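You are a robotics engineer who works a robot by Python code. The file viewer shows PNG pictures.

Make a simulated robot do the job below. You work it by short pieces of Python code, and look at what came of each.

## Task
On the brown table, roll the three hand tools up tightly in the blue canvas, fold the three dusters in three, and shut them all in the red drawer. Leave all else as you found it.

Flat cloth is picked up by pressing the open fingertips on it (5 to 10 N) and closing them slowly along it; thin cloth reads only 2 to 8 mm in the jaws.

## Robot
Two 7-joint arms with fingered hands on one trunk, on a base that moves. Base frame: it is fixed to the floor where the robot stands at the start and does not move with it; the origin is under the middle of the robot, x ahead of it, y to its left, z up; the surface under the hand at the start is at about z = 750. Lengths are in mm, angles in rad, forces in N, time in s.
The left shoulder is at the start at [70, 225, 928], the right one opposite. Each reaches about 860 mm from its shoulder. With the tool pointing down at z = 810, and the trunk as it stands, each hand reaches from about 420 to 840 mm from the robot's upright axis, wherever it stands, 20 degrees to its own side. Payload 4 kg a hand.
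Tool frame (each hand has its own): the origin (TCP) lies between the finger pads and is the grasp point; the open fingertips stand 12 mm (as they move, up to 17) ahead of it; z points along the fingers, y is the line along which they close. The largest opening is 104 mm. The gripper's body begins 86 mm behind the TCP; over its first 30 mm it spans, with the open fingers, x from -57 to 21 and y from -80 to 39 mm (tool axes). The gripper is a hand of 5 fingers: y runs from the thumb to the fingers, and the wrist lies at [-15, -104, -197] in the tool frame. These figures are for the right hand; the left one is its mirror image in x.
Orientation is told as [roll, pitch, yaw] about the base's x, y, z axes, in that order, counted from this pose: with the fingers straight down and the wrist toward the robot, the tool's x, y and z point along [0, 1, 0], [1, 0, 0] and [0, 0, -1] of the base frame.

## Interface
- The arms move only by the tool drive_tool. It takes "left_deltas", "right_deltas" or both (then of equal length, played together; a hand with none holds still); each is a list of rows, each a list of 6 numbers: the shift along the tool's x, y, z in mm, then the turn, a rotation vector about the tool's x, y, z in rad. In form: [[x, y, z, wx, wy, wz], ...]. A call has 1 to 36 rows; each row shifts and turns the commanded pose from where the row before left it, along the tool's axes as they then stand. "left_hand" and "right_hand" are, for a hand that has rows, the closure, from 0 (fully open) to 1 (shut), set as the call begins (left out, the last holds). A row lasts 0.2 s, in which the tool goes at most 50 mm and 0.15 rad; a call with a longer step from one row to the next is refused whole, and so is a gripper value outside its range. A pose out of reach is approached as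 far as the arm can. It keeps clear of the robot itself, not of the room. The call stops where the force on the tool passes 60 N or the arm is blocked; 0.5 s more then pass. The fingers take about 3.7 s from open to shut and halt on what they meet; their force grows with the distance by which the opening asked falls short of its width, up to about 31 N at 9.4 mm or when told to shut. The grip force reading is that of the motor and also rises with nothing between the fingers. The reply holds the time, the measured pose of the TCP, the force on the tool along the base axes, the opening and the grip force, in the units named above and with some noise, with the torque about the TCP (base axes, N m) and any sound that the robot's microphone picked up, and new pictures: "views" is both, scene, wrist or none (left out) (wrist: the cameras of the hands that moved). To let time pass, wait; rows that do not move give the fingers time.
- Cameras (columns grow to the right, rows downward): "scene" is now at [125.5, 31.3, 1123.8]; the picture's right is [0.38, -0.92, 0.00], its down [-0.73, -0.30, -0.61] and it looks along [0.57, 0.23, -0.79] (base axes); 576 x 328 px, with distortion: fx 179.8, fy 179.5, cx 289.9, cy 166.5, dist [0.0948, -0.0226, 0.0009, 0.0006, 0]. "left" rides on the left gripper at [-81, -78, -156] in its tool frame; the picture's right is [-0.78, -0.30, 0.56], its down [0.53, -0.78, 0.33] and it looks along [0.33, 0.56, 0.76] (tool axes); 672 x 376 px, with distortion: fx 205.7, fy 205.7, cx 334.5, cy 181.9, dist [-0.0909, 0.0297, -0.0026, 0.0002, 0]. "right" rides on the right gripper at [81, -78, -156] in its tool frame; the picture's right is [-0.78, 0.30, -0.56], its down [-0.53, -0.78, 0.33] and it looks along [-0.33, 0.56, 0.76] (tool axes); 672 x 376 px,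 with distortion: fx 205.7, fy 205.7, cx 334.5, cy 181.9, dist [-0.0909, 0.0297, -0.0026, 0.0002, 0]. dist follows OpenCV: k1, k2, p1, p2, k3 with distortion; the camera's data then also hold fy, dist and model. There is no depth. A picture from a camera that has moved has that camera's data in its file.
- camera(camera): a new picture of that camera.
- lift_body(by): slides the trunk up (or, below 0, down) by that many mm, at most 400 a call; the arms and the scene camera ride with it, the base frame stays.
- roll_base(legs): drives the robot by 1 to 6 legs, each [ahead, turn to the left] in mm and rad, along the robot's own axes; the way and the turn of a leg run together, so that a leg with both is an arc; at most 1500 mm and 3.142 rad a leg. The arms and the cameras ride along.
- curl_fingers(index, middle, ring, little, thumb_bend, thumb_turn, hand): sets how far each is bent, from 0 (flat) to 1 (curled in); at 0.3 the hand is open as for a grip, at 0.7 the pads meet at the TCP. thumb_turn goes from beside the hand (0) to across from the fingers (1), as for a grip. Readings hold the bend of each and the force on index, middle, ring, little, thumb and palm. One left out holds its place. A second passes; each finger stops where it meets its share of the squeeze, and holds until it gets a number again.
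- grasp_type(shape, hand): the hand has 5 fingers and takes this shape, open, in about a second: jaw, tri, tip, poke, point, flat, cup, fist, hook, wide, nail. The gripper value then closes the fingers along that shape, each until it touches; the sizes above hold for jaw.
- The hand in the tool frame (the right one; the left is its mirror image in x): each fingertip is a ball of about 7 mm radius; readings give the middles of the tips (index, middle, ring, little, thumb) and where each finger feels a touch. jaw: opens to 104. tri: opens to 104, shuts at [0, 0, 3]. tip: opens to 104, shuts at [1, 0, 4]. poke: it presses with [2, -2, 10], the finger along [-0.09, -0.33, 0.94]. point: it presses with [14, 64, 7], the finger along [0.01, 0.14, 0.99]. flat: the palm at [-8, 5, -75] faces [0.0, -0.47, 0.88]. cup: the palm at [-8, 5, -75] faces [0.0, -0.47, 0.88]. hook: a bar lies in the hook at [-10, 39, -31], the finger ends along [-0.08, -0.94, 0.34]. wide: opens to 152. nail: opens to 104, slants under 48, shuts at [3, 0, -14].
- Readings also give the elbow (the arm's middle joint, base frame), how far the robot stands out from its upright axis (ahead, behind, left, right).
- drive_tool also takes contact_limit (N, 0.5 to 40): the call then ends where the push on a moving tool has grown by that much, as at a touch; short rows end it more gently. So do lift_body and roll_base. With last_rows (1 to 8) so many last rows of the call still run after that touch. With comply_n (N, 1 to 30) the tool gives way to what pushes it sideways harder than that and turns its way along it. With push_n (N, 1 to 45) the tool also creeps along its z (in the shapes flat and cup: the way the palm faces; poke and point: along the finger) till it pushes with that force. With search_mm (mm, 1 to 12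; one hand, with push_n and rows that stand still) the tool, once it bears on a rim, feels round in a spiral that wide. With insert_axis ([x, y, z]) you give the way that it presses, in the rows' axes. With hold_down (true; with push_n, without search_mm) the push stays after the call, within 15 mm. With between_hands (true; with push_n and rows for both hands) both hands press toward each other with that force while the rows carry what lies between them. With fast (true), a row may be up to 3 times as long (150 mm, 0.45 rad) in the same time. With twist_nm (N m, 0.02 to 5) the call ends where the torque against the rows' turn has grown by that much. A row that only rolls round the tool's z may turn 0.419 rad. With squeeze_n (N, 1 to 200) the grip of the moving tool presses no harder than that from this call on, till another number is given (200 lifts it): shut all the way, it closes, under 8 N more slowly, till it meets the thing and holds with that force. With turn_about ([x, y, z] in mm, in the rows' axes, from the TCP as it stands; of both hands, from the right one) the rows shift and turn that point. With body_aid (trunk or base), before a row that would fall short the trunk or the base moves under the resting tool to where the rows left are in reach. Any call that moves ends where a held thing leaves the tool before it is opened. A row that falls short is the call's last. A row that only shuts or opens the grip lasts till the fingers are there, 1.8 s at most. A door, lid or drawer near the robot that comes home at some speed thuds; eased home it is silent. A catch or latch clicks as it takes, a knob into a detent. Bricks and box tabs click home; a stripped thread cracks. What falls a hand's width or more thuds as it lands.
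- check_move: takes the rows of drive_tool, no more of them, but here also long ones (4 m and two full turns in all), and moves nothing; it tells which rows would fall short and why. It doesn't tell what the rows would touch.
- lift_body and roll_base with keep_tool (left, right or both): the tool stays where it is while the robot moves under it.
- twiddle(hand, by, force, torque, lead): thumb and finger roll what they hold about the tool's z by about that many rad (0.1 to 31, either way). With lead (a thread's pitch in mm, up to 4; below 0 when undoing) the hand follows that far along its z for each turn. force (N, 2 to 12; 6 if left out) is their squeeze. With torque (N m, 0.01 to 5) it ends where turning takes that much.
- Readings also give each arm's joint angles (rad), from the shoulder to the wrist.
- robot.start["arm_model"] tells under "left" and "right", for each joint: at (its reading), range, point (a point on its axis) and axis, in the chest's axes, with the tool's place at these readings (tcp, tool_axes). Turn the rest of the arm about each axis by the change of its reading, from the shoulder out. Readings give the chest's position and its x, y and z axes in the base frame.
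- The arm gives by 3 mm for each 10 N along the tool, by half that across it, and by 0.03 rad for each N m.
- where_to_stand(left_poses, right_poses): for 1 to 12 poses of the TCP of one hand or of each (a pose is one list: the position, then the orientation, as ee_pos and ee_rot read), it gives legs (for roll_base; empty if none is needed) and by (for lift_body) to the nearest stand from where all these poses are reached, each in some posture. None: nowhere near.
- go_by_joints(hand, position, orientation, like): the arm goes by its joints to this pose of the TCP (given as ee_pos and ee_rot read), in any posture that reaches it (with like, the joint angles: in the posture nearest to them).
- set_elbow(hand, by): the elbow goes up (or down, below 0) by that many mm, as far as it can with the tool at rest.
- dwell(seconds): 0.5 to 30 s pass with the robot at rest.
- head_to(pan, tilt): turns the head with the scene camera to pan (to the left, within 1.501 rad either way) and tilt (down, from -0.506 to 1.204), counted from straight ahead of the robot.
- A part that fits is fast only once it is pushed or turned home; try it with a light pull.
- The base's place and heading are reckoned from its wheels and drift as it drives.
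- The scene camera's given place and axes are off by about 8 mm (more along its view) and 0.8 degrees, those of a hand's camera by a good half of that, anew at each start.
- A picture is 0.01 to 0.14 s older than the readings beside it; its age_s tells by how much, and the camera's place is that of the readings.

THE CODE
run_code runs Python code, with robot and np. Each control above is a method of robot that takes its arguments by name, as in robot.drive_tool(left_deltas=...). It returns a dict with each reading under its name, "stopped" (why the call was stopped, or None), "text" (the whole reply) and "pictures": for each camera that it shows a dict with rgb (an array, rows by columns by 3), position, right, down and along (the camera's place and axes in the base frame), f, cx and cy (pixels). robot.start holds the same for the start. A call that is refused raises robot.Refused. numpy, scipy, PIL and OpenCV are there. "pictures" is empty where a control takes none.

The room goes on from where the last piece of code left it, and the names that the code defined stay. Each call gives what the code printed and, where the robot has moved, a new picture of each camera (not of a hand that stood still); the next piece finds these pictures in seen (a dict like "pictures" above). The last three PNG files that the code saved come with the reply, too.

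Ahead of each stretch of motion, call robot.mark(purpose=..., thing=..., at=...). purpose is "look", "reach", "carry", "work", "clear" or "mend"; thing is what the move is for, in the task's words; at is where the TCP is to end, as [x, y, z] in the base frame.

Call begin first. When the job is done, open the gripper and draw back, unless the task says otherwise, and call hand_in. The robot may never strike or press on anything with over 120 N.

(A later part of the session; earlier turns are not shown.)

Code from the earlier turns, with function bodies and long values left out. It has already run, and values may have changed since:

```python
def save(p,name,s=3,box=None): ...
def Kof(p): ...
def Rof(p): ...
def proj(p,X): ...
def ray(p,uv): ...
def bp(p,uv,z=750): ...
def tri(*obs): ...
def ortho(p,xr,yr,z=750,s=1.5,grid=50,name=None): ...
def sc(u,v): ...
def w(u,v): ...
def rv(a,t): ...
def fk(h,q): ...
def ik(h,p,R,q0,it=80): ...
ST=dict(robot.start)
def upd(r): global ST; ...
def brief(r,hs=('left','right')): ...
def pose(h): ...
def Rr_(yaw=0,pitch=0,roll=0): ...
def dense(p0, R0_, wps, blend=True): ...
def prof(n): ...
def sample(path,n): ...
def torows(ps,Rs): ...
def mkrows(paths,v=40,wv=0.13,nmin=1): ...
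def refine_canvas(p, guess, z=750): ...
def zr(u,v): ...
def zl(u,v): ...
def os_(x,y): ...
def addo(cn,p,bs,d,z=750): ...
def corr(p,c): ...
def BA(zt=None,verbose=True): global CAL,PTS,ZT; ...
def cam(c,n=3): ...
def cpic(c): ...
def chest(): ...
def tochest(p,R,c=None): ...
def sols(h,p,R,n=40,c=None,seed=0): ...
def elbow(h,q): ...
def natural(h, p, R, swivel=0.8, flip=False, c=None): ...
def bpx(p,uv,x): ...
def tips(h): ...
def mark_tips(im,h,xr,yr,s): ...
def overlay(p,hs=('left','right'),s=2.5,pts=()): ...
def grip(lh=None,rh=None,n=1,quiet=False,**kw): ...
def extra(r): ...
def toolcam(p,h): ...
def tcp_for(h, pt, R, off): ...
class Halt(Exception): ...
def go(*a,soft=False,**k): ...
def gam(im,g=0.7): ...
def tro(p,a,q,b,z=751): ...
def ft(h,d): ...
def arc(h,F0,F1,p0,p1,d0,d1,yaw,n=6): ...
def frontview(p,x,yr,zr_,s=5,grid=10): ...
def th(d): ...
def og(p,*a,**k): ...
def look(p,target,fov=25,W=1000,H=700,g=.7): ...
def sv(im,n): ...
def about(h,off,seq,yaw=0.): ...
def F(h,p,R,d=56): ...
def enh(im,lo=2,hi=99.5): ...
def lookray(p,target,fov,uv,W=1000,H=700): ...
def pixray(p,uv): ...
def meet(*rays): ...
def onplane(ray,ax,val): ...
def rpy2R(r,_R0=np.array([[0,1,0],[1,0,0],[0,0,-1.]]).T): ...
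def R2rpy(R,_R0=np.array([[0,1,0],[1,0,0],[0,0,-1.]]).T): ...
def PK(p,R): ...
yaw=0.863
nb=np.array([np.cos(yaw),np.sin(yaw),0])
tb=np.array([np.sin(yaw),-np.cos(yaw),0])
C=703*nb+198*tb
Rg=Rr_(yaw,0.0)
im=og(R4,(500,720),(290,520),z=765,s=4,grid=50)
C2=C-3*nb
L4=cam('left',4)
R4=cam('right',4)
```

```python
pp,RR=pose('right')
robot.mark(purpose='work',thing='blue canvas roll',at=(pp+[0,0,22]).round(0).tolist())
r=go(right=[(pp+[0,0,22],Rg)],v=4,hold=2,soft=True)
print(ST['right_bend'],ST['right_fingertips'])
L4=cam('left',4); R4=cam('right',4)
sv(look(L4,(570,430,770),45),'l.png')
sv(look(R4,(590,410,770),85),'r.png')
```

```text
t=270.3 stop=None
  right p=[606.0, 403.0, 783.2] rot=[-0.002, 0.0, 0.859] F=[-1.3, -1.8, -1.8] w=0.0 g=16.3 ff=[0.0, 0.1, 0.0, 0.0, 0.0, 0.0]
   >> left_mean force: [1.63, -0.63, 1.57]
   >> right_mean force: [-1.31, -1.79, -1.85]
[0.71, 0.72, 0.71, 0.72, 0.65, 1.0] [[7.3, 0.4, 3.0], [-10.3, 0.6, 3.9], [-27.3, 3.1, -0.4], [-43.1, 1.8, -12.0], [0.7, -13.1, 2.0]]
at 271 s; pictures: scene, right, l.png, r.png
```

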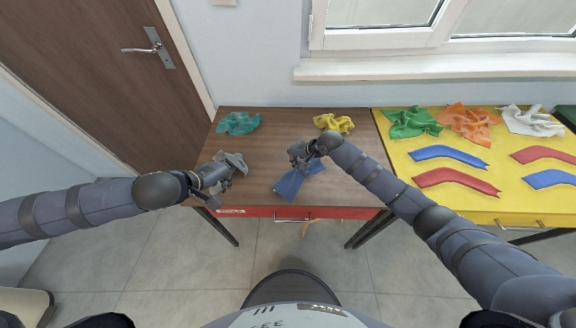

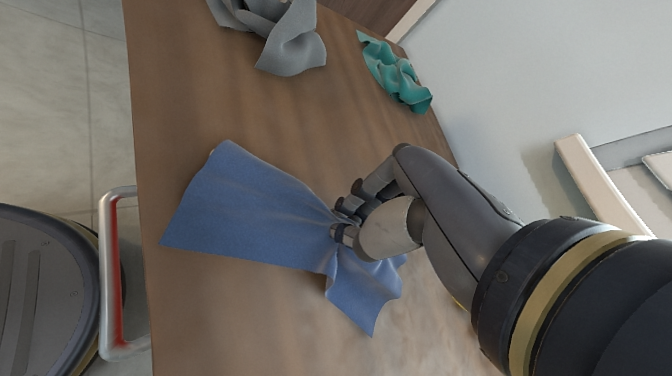

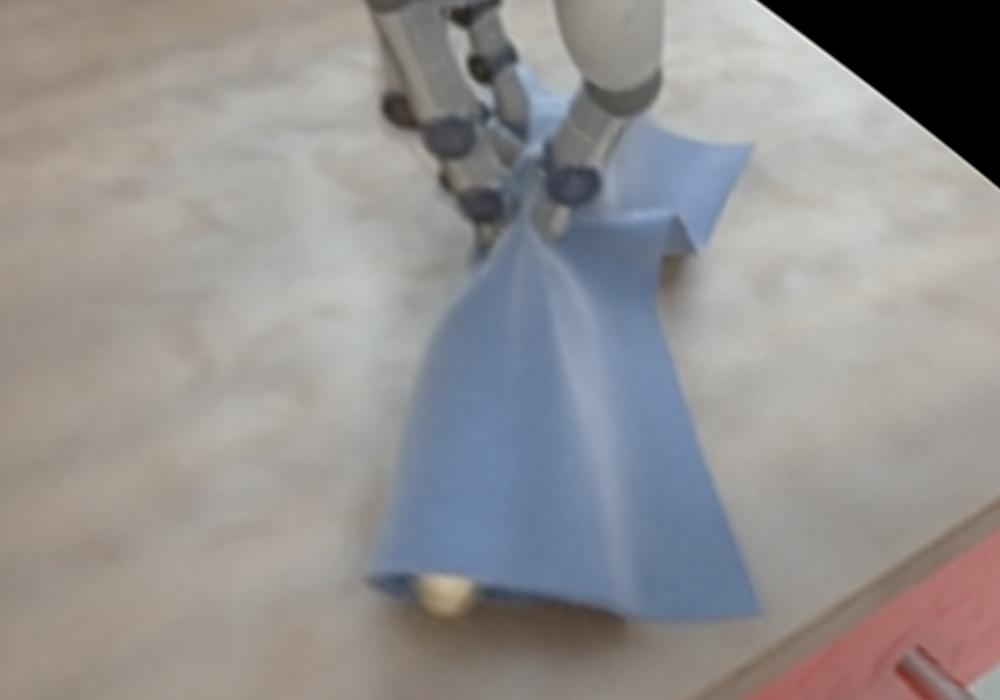

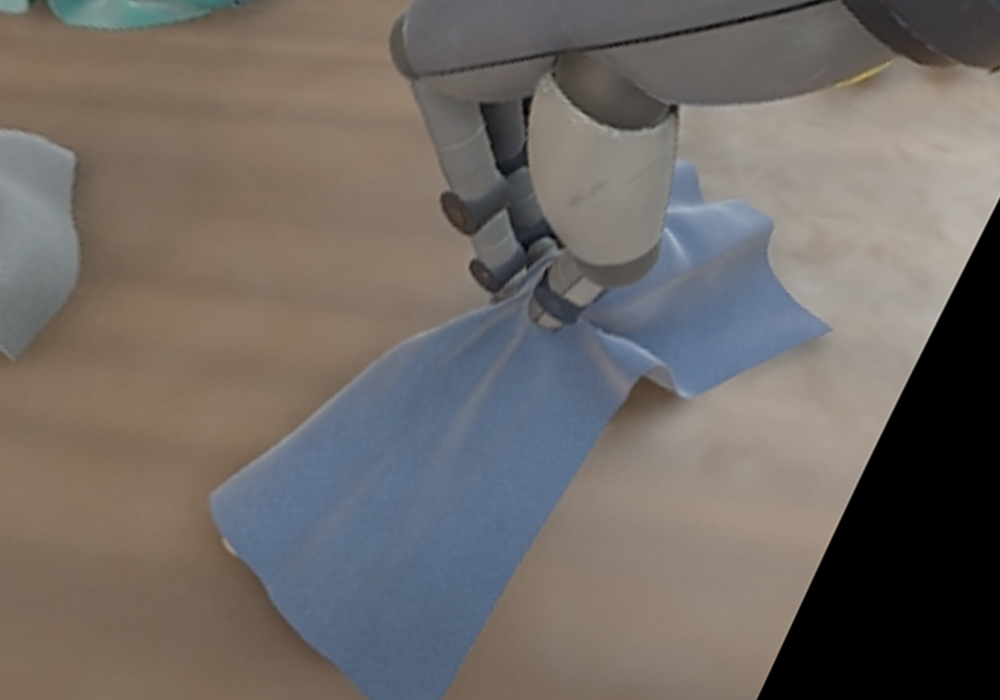

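```python
pp,RR=pose('right')
robot.mark(purpose='mend',thing='blue canvas roll',at=[600,396,762])
Cc=np.array([pp[0],pp[1],0.])-6*nb
r=go(right=[(np.array([pp[0],pp[1],777.]),Rg)],v=6,quiet=True)
Rt=Rr_(yaw,-0.04)
r=go(right=[(Cc+[0,0,773],Rg),(Cc+[0,0,765],Rt),(Cc+[0,0,763.5],Rt)],nmin=10,rh=0.42,squeeze_n=200,soft=True)
print(tips('right').round(0))
L4=cam('left',4); R4=cam('right',4)
sv(look(L4,(570,430,770),45),'l.png')
sv(look(R4,(590,410,770),85),'r.png')
```

```text
t=274.3 stop=None
  right p=[601.7, 398.1, 762.3] rot=[0.003, -0.037, 0.866] F=[-1.6, -0.4, 4.4] w=60.5 g=0.0 ff=[0.0, 0.0, 0.0, 0.1, 0.3, 0.0]
[[621. 431. 760.]
 [634. 419. 759.]
 [647. 408. 764.]
 [659. 402. 776.]
 [577. 369. 758.]]
at 274 s; pictures: scene, right, l.png, r.png
```

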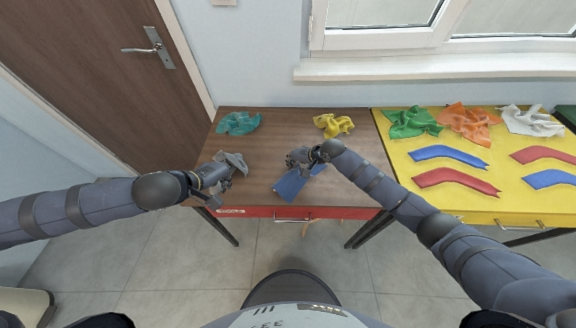

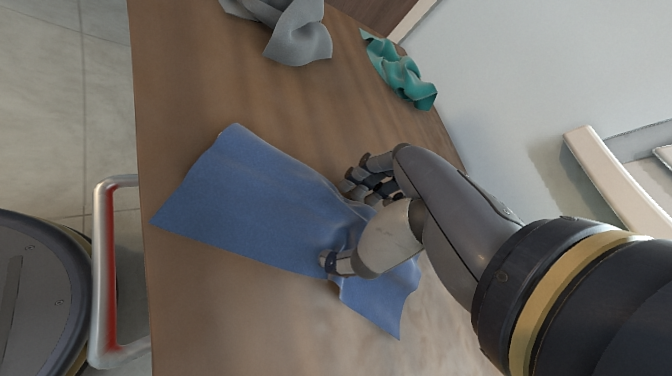

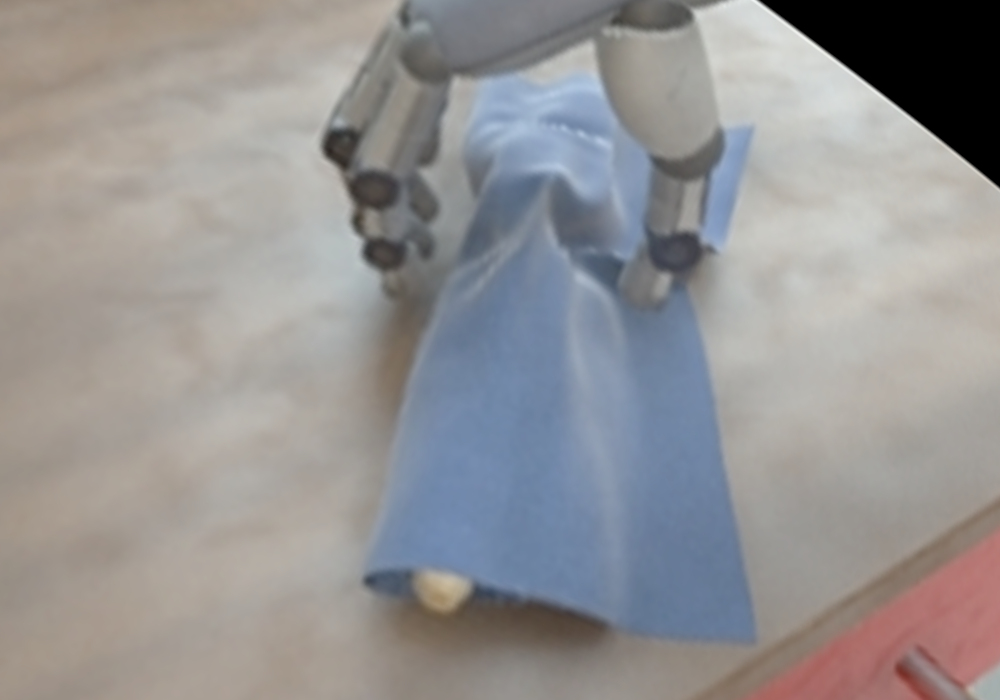

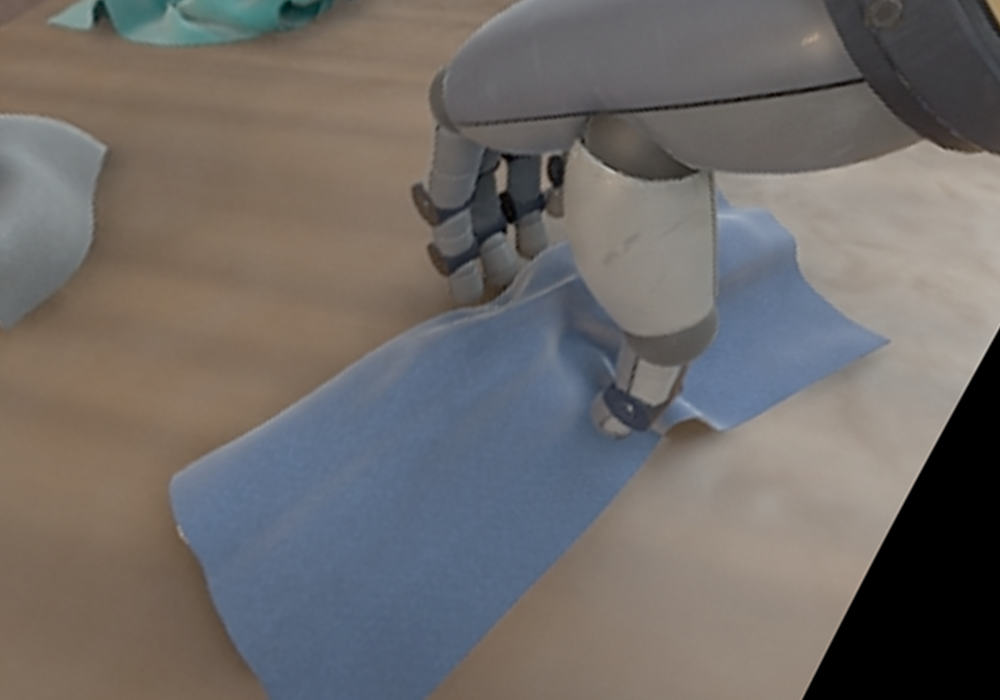

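```python
robot.mark(purpose='mend',thing='blue canvas flap',at=[598,394,762])
pp,RR=pose('right')
r=go(right=[(pp-3*nb+[0,0,-1.5],Rt)],nmin=8,rh=0.0,push_n=4,soft=True)
print(tips('right').round(0))
pp,RR=pose('right')
robot.mark(purpose='clear',thing='blue canvas roll',at=[660,270,850])
r=go(right=[(pp+[0,0,45],Rg),((660,270,850),Rr_(1.0,-0.15))],v=40,rh=0.0)
L4=cam('left',4); R4=cam('right',4); S=cam('scene',6)
sv(look(L4,(570,430,770),45),'l.png')
sv(og(R4,(440,760),(230,560),z=764,s=3,grid=50),'o.png')
sv(og(L4,(440,760),(230,560),z=760,s=3,grid=50),'o2.png')
```

```text
t=277.3 stop=None
  right p=[599.7, 395.2, 761.3] rot=[0.0, -0.035, 0.866] F=[-2.3, -2.1, 3.8] w=96.1 g=0.1 ff=[0.1, 0.0, 0.0, 0.0, 0.0, 0.0]
[[633. 444. 761.]
 [646. 433. 759.]
 [659. 421. 764.]
 [668. 410. 782.]
 [562. 351. 757.]]
t=279.6 stop=None
  right p=[659.2, 269.0, 847.3] rot=[-0.002, -0.161, 0.995] F=[-1.8, -0.4, -2.0] w=99.8 g=0.0 ff=[0.1, 0.0, 0.1, 0.0, 0.0, 0.0]
at 280 s; pictures: scene, right, l.png, o.png, o2.png
```

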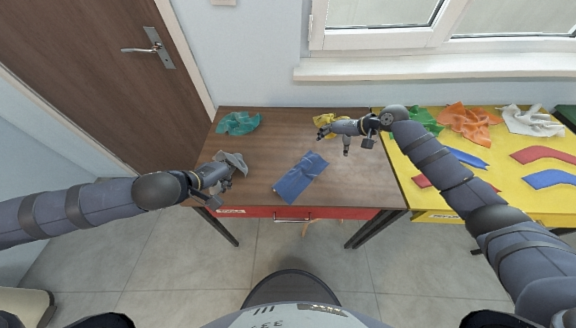

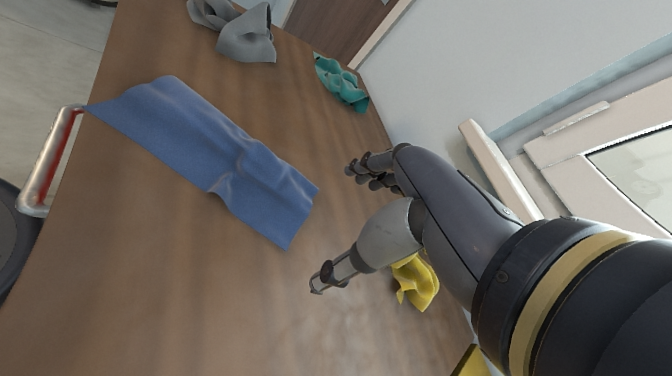

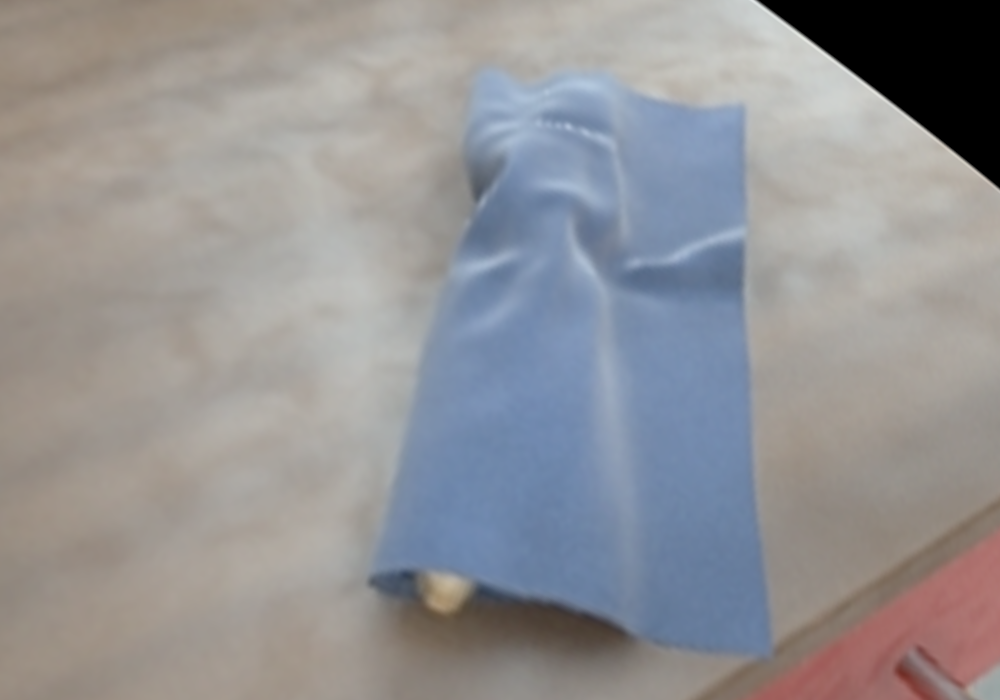

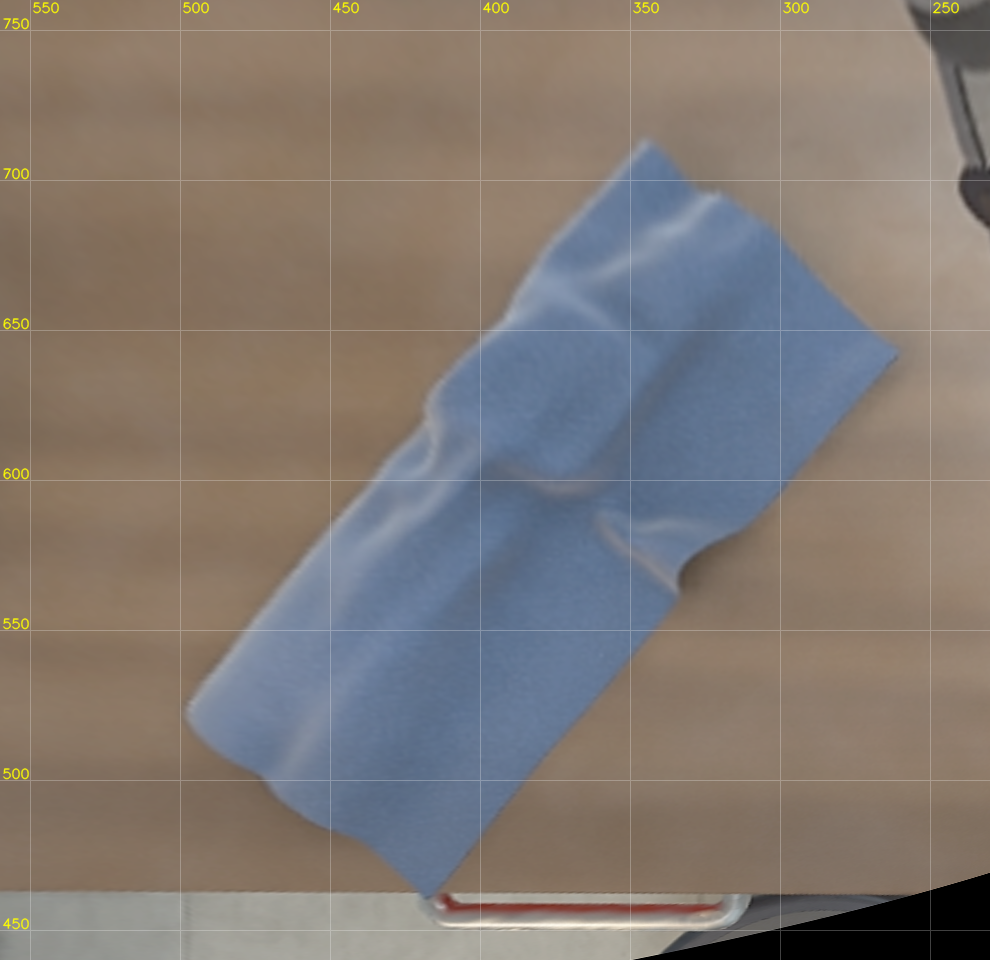

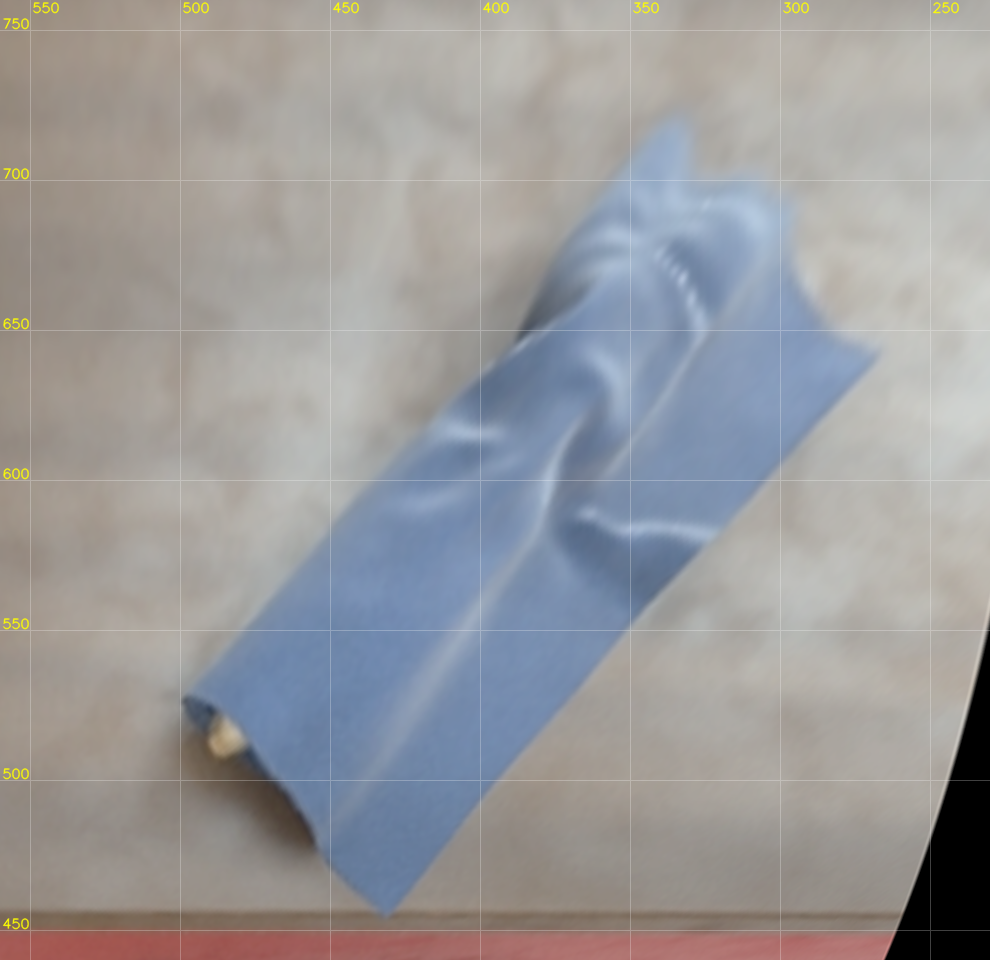

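```python
E=np.array([511,487.5,0]); tb=np.array([0.755,-0.655,0]); nb=np.array([0.655,0.755,0])
Rp=Rr_(-0.715,-1.2)
TH=np.array([0,-37.5,3.])
def TP(d,z,side=0): return (tcp_for('left',E+d*tb+side*nb+[0,0,z],Rp,TH),Rp)
print(TP(-25,763))
go(left=[TP(-45,810),TP(-22,765),TP(50,762)],check=True)
```

```text
(array([500.27419168, 496.79938111, 799.03853899]), array([[ 6.55617417e-01,  2.73613891e-01,  7.03776414e-01],
       [ 7.55093241e-01, -2.37568055e-01, -6.11061058e-01],
       [-5.55111512e-17,  9.32039086e-01, -3.62357754e-01]]))
16 rows: every row is in reach
left fingertips at the last pose, as now bent (base frame): [[558.0, 444.0, 796.0], [529.0, 484.0, 811.0], [533.0, 502.0, 811.0], [535.0, 516.0, 811.0], [523.0, 469.0, 809.0]]
at 280 s; pictures: scene
```

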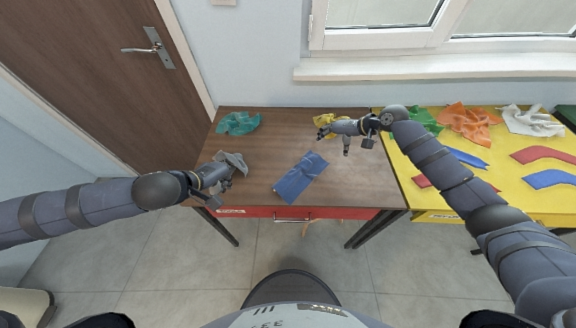

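```python
robot.mark(purpose='mend',thing='wooden hand tool in the roll',at=TP(-22,766)[0].round(0).tolist())
r=upd(robot.grasp_type(shape='jaw',hand='left'))
r=go(left=[TP(-45,810),TP(-24,767)],v=35,lh=0.42)
print(tips('left').round(0),ST['left_joint angles'])
L4=cam('left',4); R4=cam('right',4); S=cam('scene',6)
sv(look(L4,(520,480,765),35),'l.png')
sv(look(R4,(505,490,765),30),'r.png')
```

```text
t=283.7 stop=None
  left p=[500.9, 495.8, 801.9] rot=[-0.005, -1.197, -0.712] F=[1.6, 0.5, -0.2] w=60.5 g=0.1 ff=[0.0, 0.0, 0.1, 0.0, 0.0, 0.0]
[[510. 480. 834.]
 [521. 493. 834.]
 [529. 507. 837.]
 [532. 526. 842.]
 [492. 504. 766.]] [0.382, 0.815, -1.4, 1.674, -2.105, -0.897, 2.768]
at 284 s; pictures: scene, left, l.png, r.png
```

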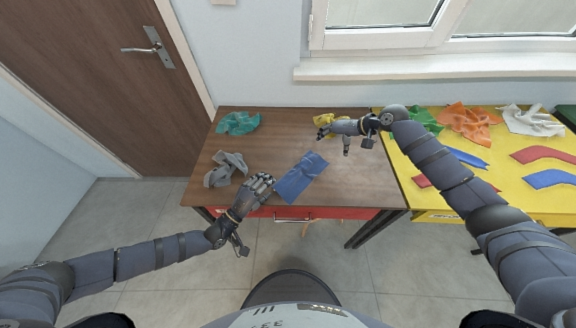

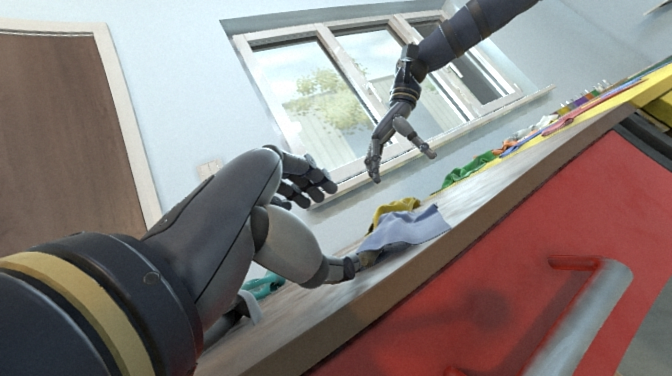

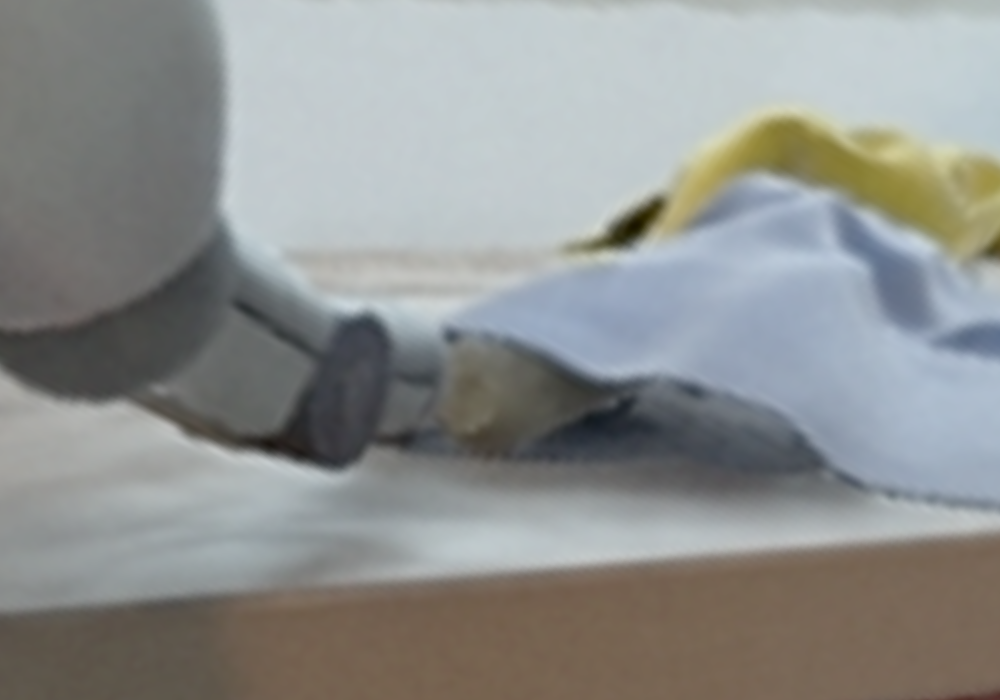

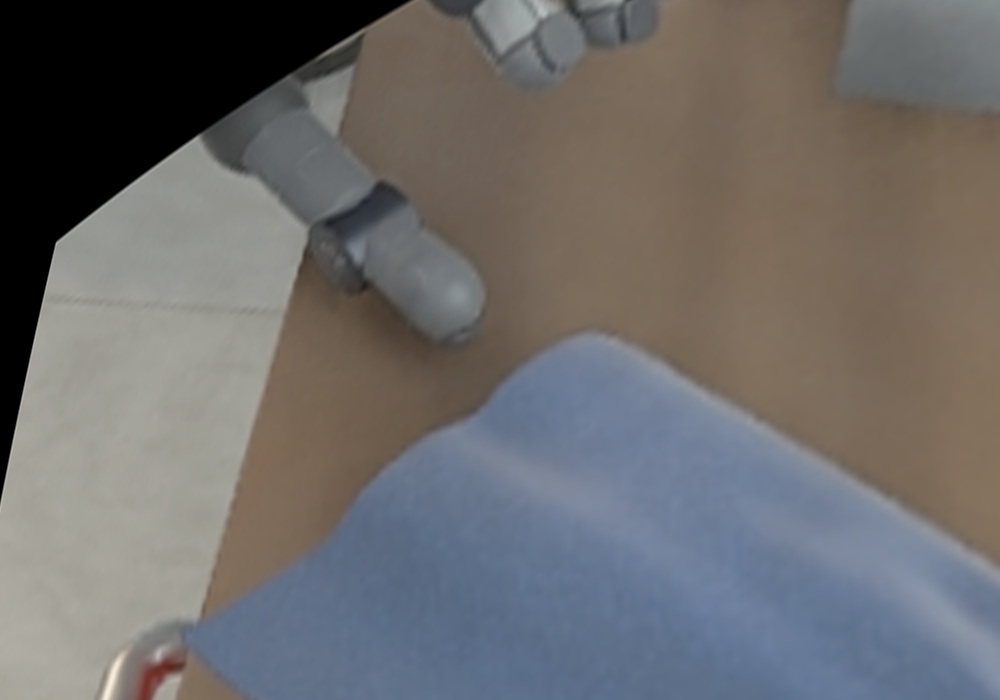

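```python
pl=np.array([469.3,619.8,859.6]); Rl=rpy2R([-0.004,-0.101,-0.351]); cpos=pl+Rl@np.array([-81,-78,-156.])
d=np.array([511,487.5,760])-cpos; d/=np.linalg.norm(d)
print('fid tip',meet((cpos,d),lookray(L4,(520,480,765),35,(462,394))))
print('thumb',tips('left')[4], 'top edge',meet(lookray(L4,(520,480,765),35,(500,335)),lookray(R4,(505,490,765),30,(465,422))))
for uv in [(500,458),(650,465),(820,470)]: print(onplane(lookray(L4,(520,480,765),35,uv),0,505))
print(L4['position'])
```

```text
fid tip (array([510.6, 488. , 760.7]), [0.3, 0.3])
thumb [492.46404644 504.12251208 765.71919735] top edge (array([502. , 480.6, 764.1]), [7.0, 7.0])
[505.  485.  753.1]
[505.  464.3 751. ]
[505.  439.2 748.8]
[317.48400137 547.21406766 790.0533391 ]
at 284 s; pictures: none, as the robot has not moved
```

```python
E=np.array([510.6,488,0]); Rp=Rr_(-0.715,-1.14)
robot.mark(purpose='mend',thing='wooden hand tool in the roll',at=TP(14,762)[0].round(0).tolist())
r=go(left=[TP(-14,762),TP(14,762)],v=6)
print(tips('left')[4].round(1))
L4=cam('left',4); R4=cam('right',4)
sv(look(L4,(530,470,765),35),'l.png')
sv(look(R4,(530,460,765),45),'r.png')
```

```text
t=285.9 stop=None
  left p=[530.8, 471.5, 797.4] rot=[0.002, -1.136, -0.717] F=[0.0, 0.3, 0.9] w=60.5 g=0.0 ff=[0.0, 0.1, 0.1, 0.1, 0.5, 0.0]
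   >> left_touch: [-, -, -, -, [0.2, -35.4, 9.2]]
[520.8 481.3 762. ]
at 286 s; pictures: scene, left, l.png, r.png
```

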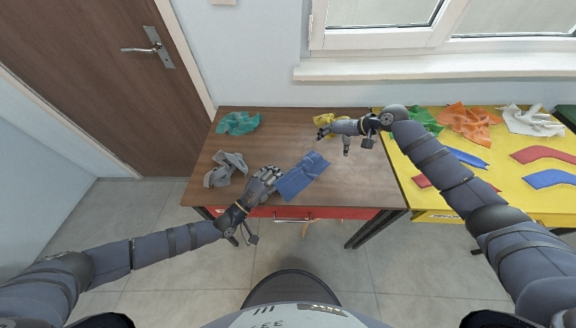

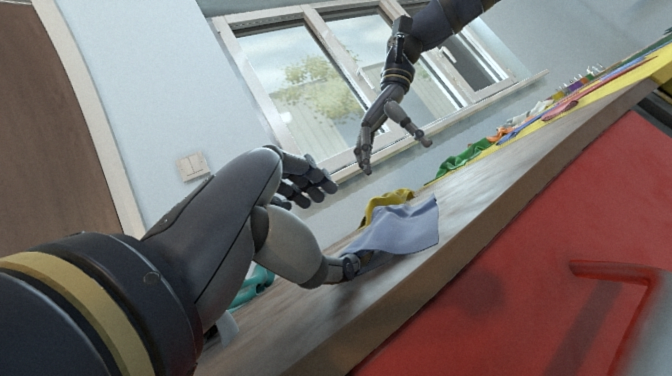

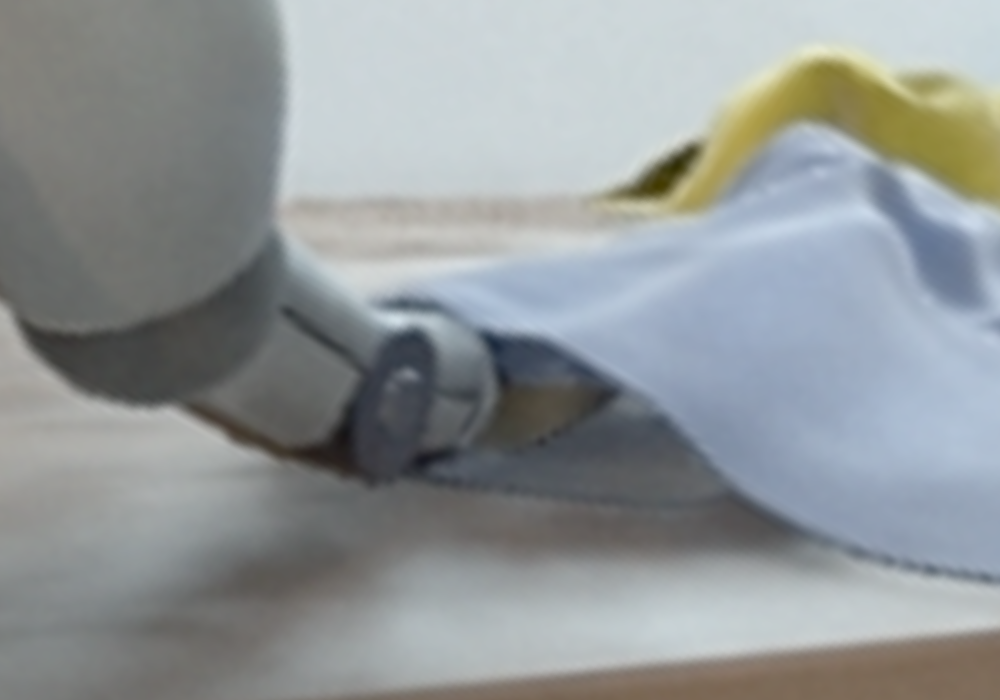

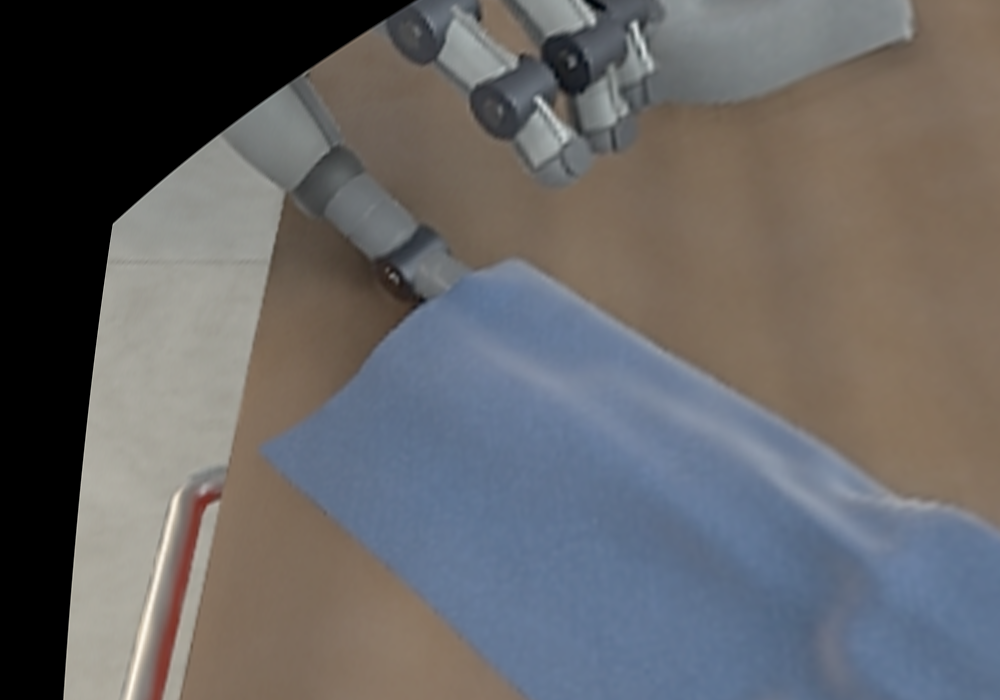

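```python
sv(og(R4,(440,760),(230,560),z=764,s=3,grid=50),'o.png')
```

```text
at 286 s; pictures: o.png
```

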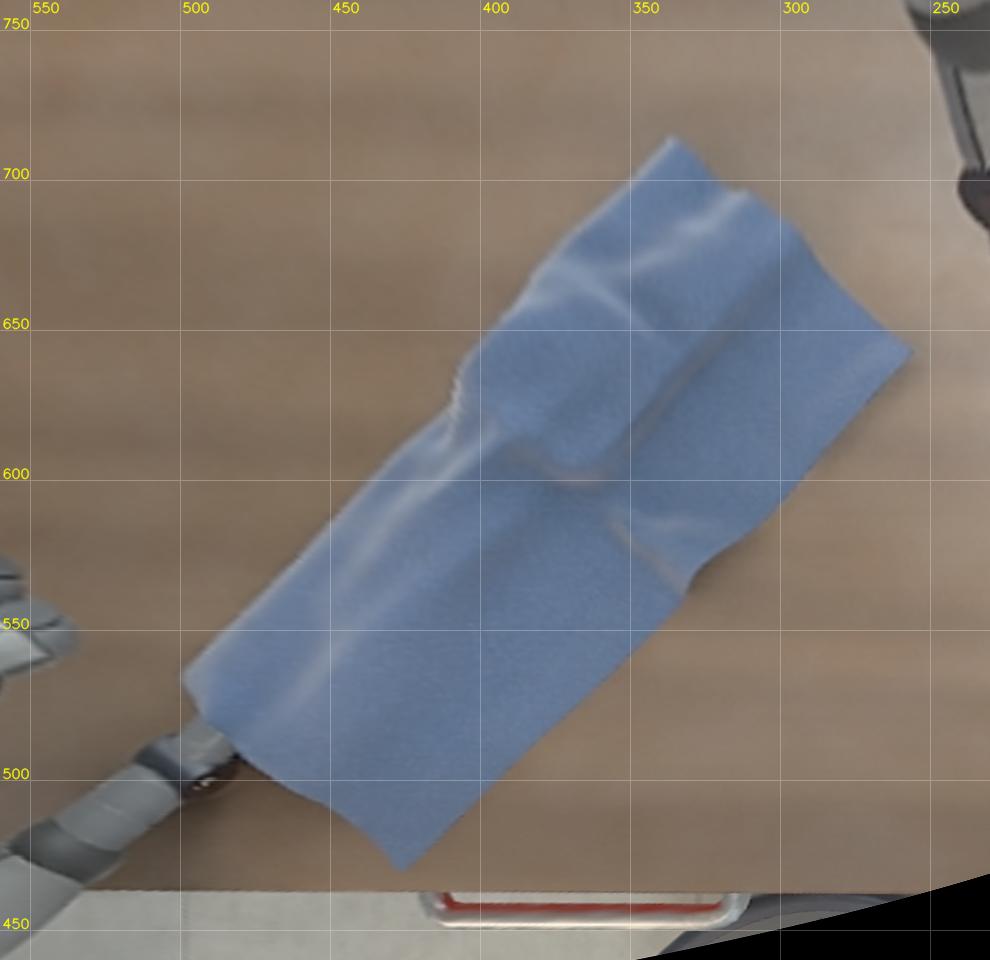

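```python
yaw=0.84; nb=np.array([np.cos(yaw),np.sin(yaw),0]); tb=np.array([np.sin(yaw),-np.cos(yaw),0])
Cg=np.array([614.,388,0]); print(Cg@nb,Cg@tb)
Rt=Rr_(yaw,-0.04); Rg=Rr_(yaw,0)
robot.mark(purpose='mend',thing='blue canvas roll',at=(Cg+[0,0,763]).round(0).tolist())
r=go(right=[(Cg+[0,0,815],Rt),(Cg+[0,0,790],Rt)],v=30,rh=0.40)
L4=cam('left',4); R4=cam('right',4)
im=og(R4,(480,720),(280,520),z=760,s=4,grid=50); mark_tips(im,'right',(480,720),(280,520),4); sv(im,'o2.png')
sv(look(L4,(580,420,775),40),'l.png')
```

```text
698.7437056152567 198.2352992356801
t=288.5 stop=None
  right p=[613.7, 387.6, 789.7] rot=[-0.003, -0.037, 0.845] F=[-1.7, -1.5, 0.1] w=62.9 g=0.0 ff=[0.1, 0.1, 0.0, 0.1, 0.0, 0.1]
at 289 s; pictures: scene, right, o2.png, l.png
```

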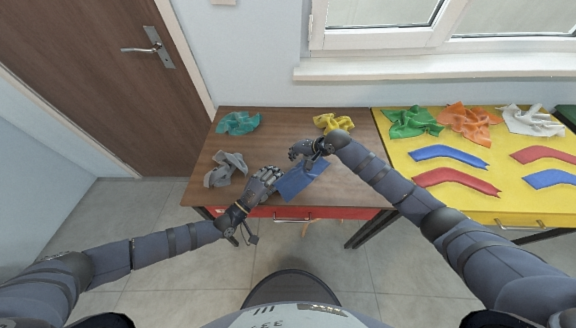

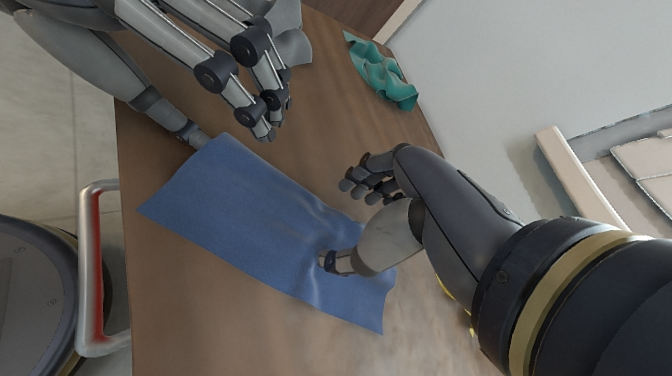

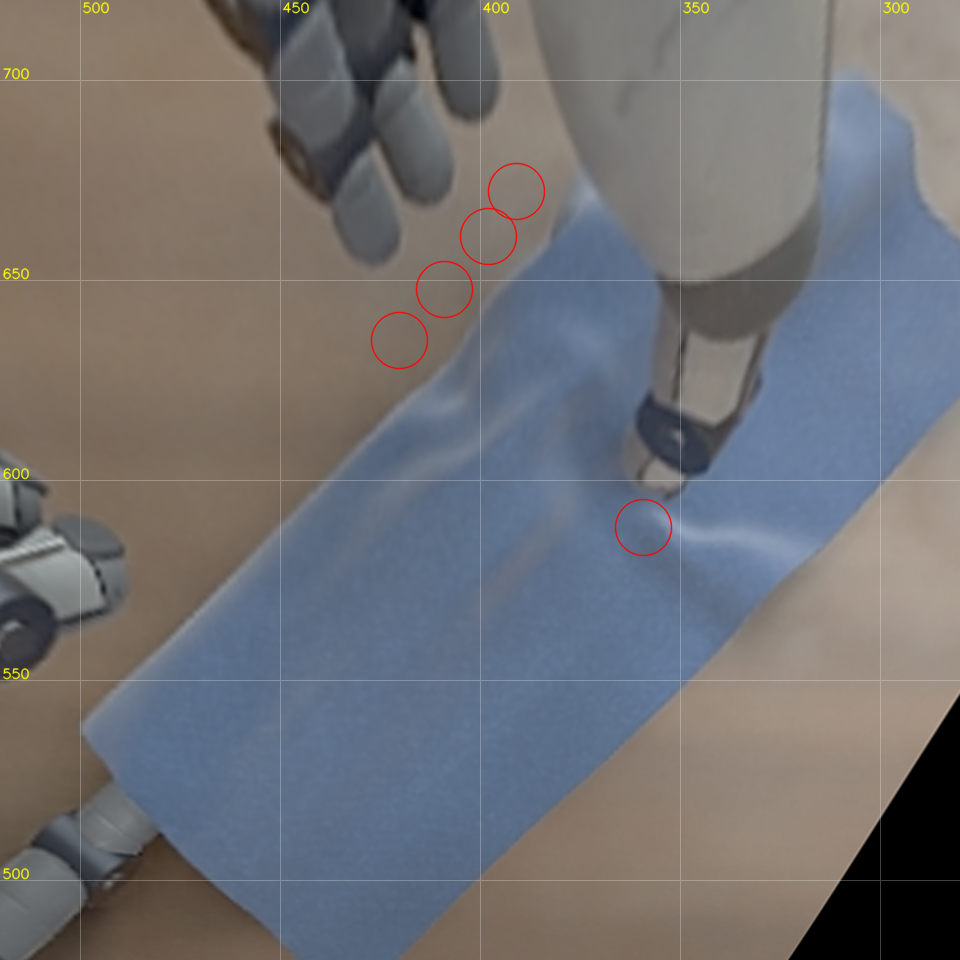

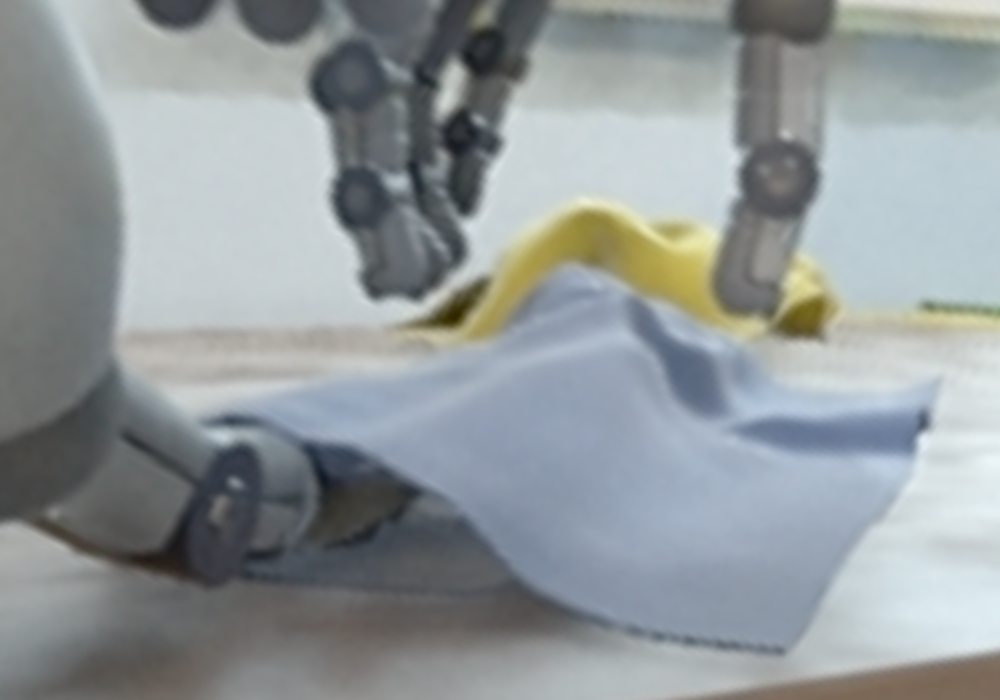

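```python
robot.mark(purpose='mend',thing='wooden hand tool in the roll',at=TP(40,762)[0].round(0).tolist())
r=go(right=[(Cg-1*nb+[0,0,762],Rt)],v=10,hold=1)
print(tips('right').round(0))
r=go(left=[TP(27,762)],v=5)
R4=cam('right',3); im=og(R4,(480,720),(280,520),z=760,s=4,grid=50); sv(im,'o2.png')
L4=cam('left',3); sv(look(L4,(580,420,775),40),'l.png')
```

```text
t=289.9 stop=None
  right p=[613.4, 387.6, 763.1] rot=[0.002, -0.042, 0.836] F=[-1.4, -0.2, 2.1] w=63.5 g=0.1 ff=[0.0, 0.0, 0.0, 0.0, 0.2, 0.0]
[[635. 420. 760.]
 [647. 409. 761.]
 [661. 397. 765.]
 [672. 390. 777.]
 [588. 359. 759.]]
t=291.4 stop=None
  left p=[540.9, 461.1, 797.8] rot=[0.002, -1.138, -0.717] F=[0.2, 0.1, 0.8] w=62.9 g=0.0 ff=[0.0, 0.0, 0.0, 0.0, 0.7, 0.0]
   >> left_touch: [-, -, -, -, [0.5, -36.1, 10.3]]
at 292 s; pictures: scene, right, left, o2.png, l.png
```

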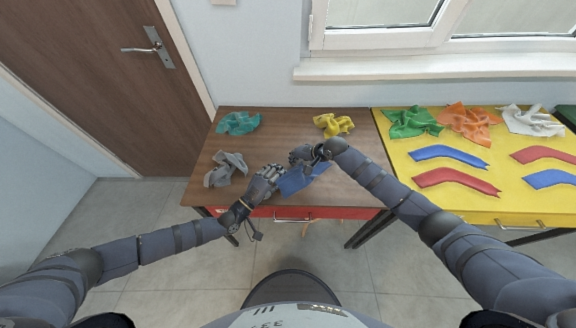

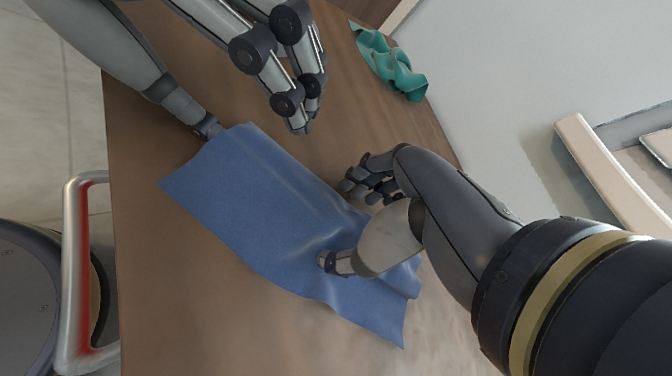

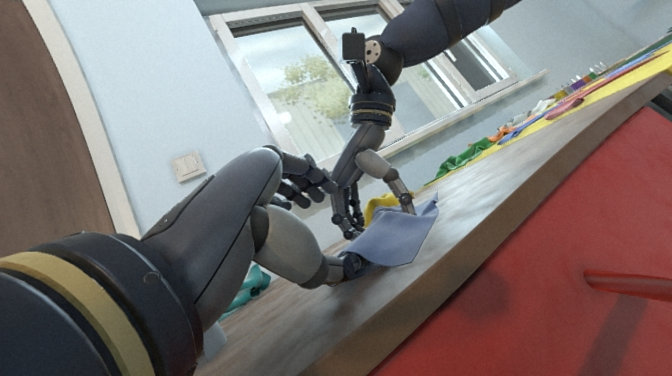

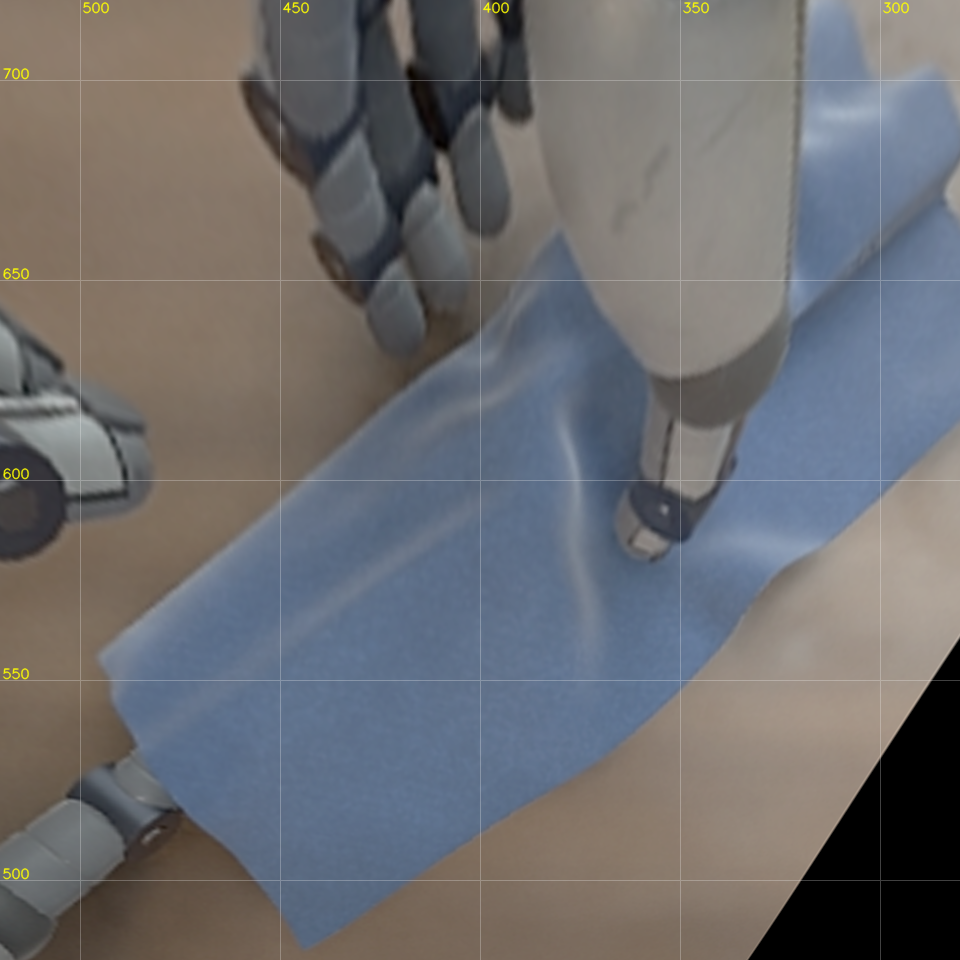

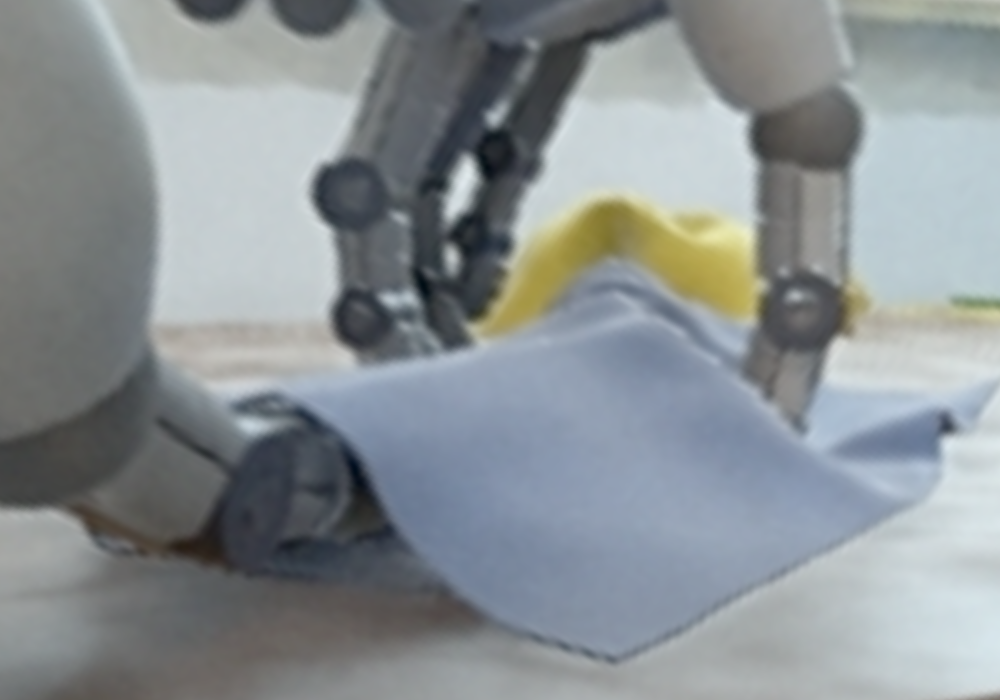

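```python
tb=np.array([0.755,-0.655,0]); nb=np.array([0.655,0.755,0])
robot.mark(purpose='clear',thing='wooden hand tool in the roll',at=TP(-50,800)[0].round(0).tolist())
pr,RR=pose('right')
r=go(left=[TP(-12,762.5),TP(-50,800)],right=[(pr+[0,0,30],Rr_(0.76,0))],v=15)
L4=cam('left',4); R4=cam('right',4)
im=og(R4,(480,720),(280,520),z=762,s=4,grid=50); mark_tips(im,'right',(480,720),(280,520),4); sv(im,'o2.png')
sv(look(L4,(580,430,770),35),'l.png')
```

```text
t=293.8 stop=None
  left p=[482.9, 512.4, 835.0] rot=[0.002, -1.147, -0.709] F=[1.3, -0.2, -0.7] w=59.2 g=0.0 ff=[0.1, 0.0, 0.0, 0.1, 0.0, 0.0]
  right p=[613.4, 387.2, 791.8] rot=[0.002, -0.005, 0.759] F=[-2.4, -0.3, -0.3] w=62.3 g=0.0 ff=[0.0, 0.0, 0.0, 0.0, 0.0, 0.0]
at 294 s; pictures: scene, right, left, o2.png, l.png
```

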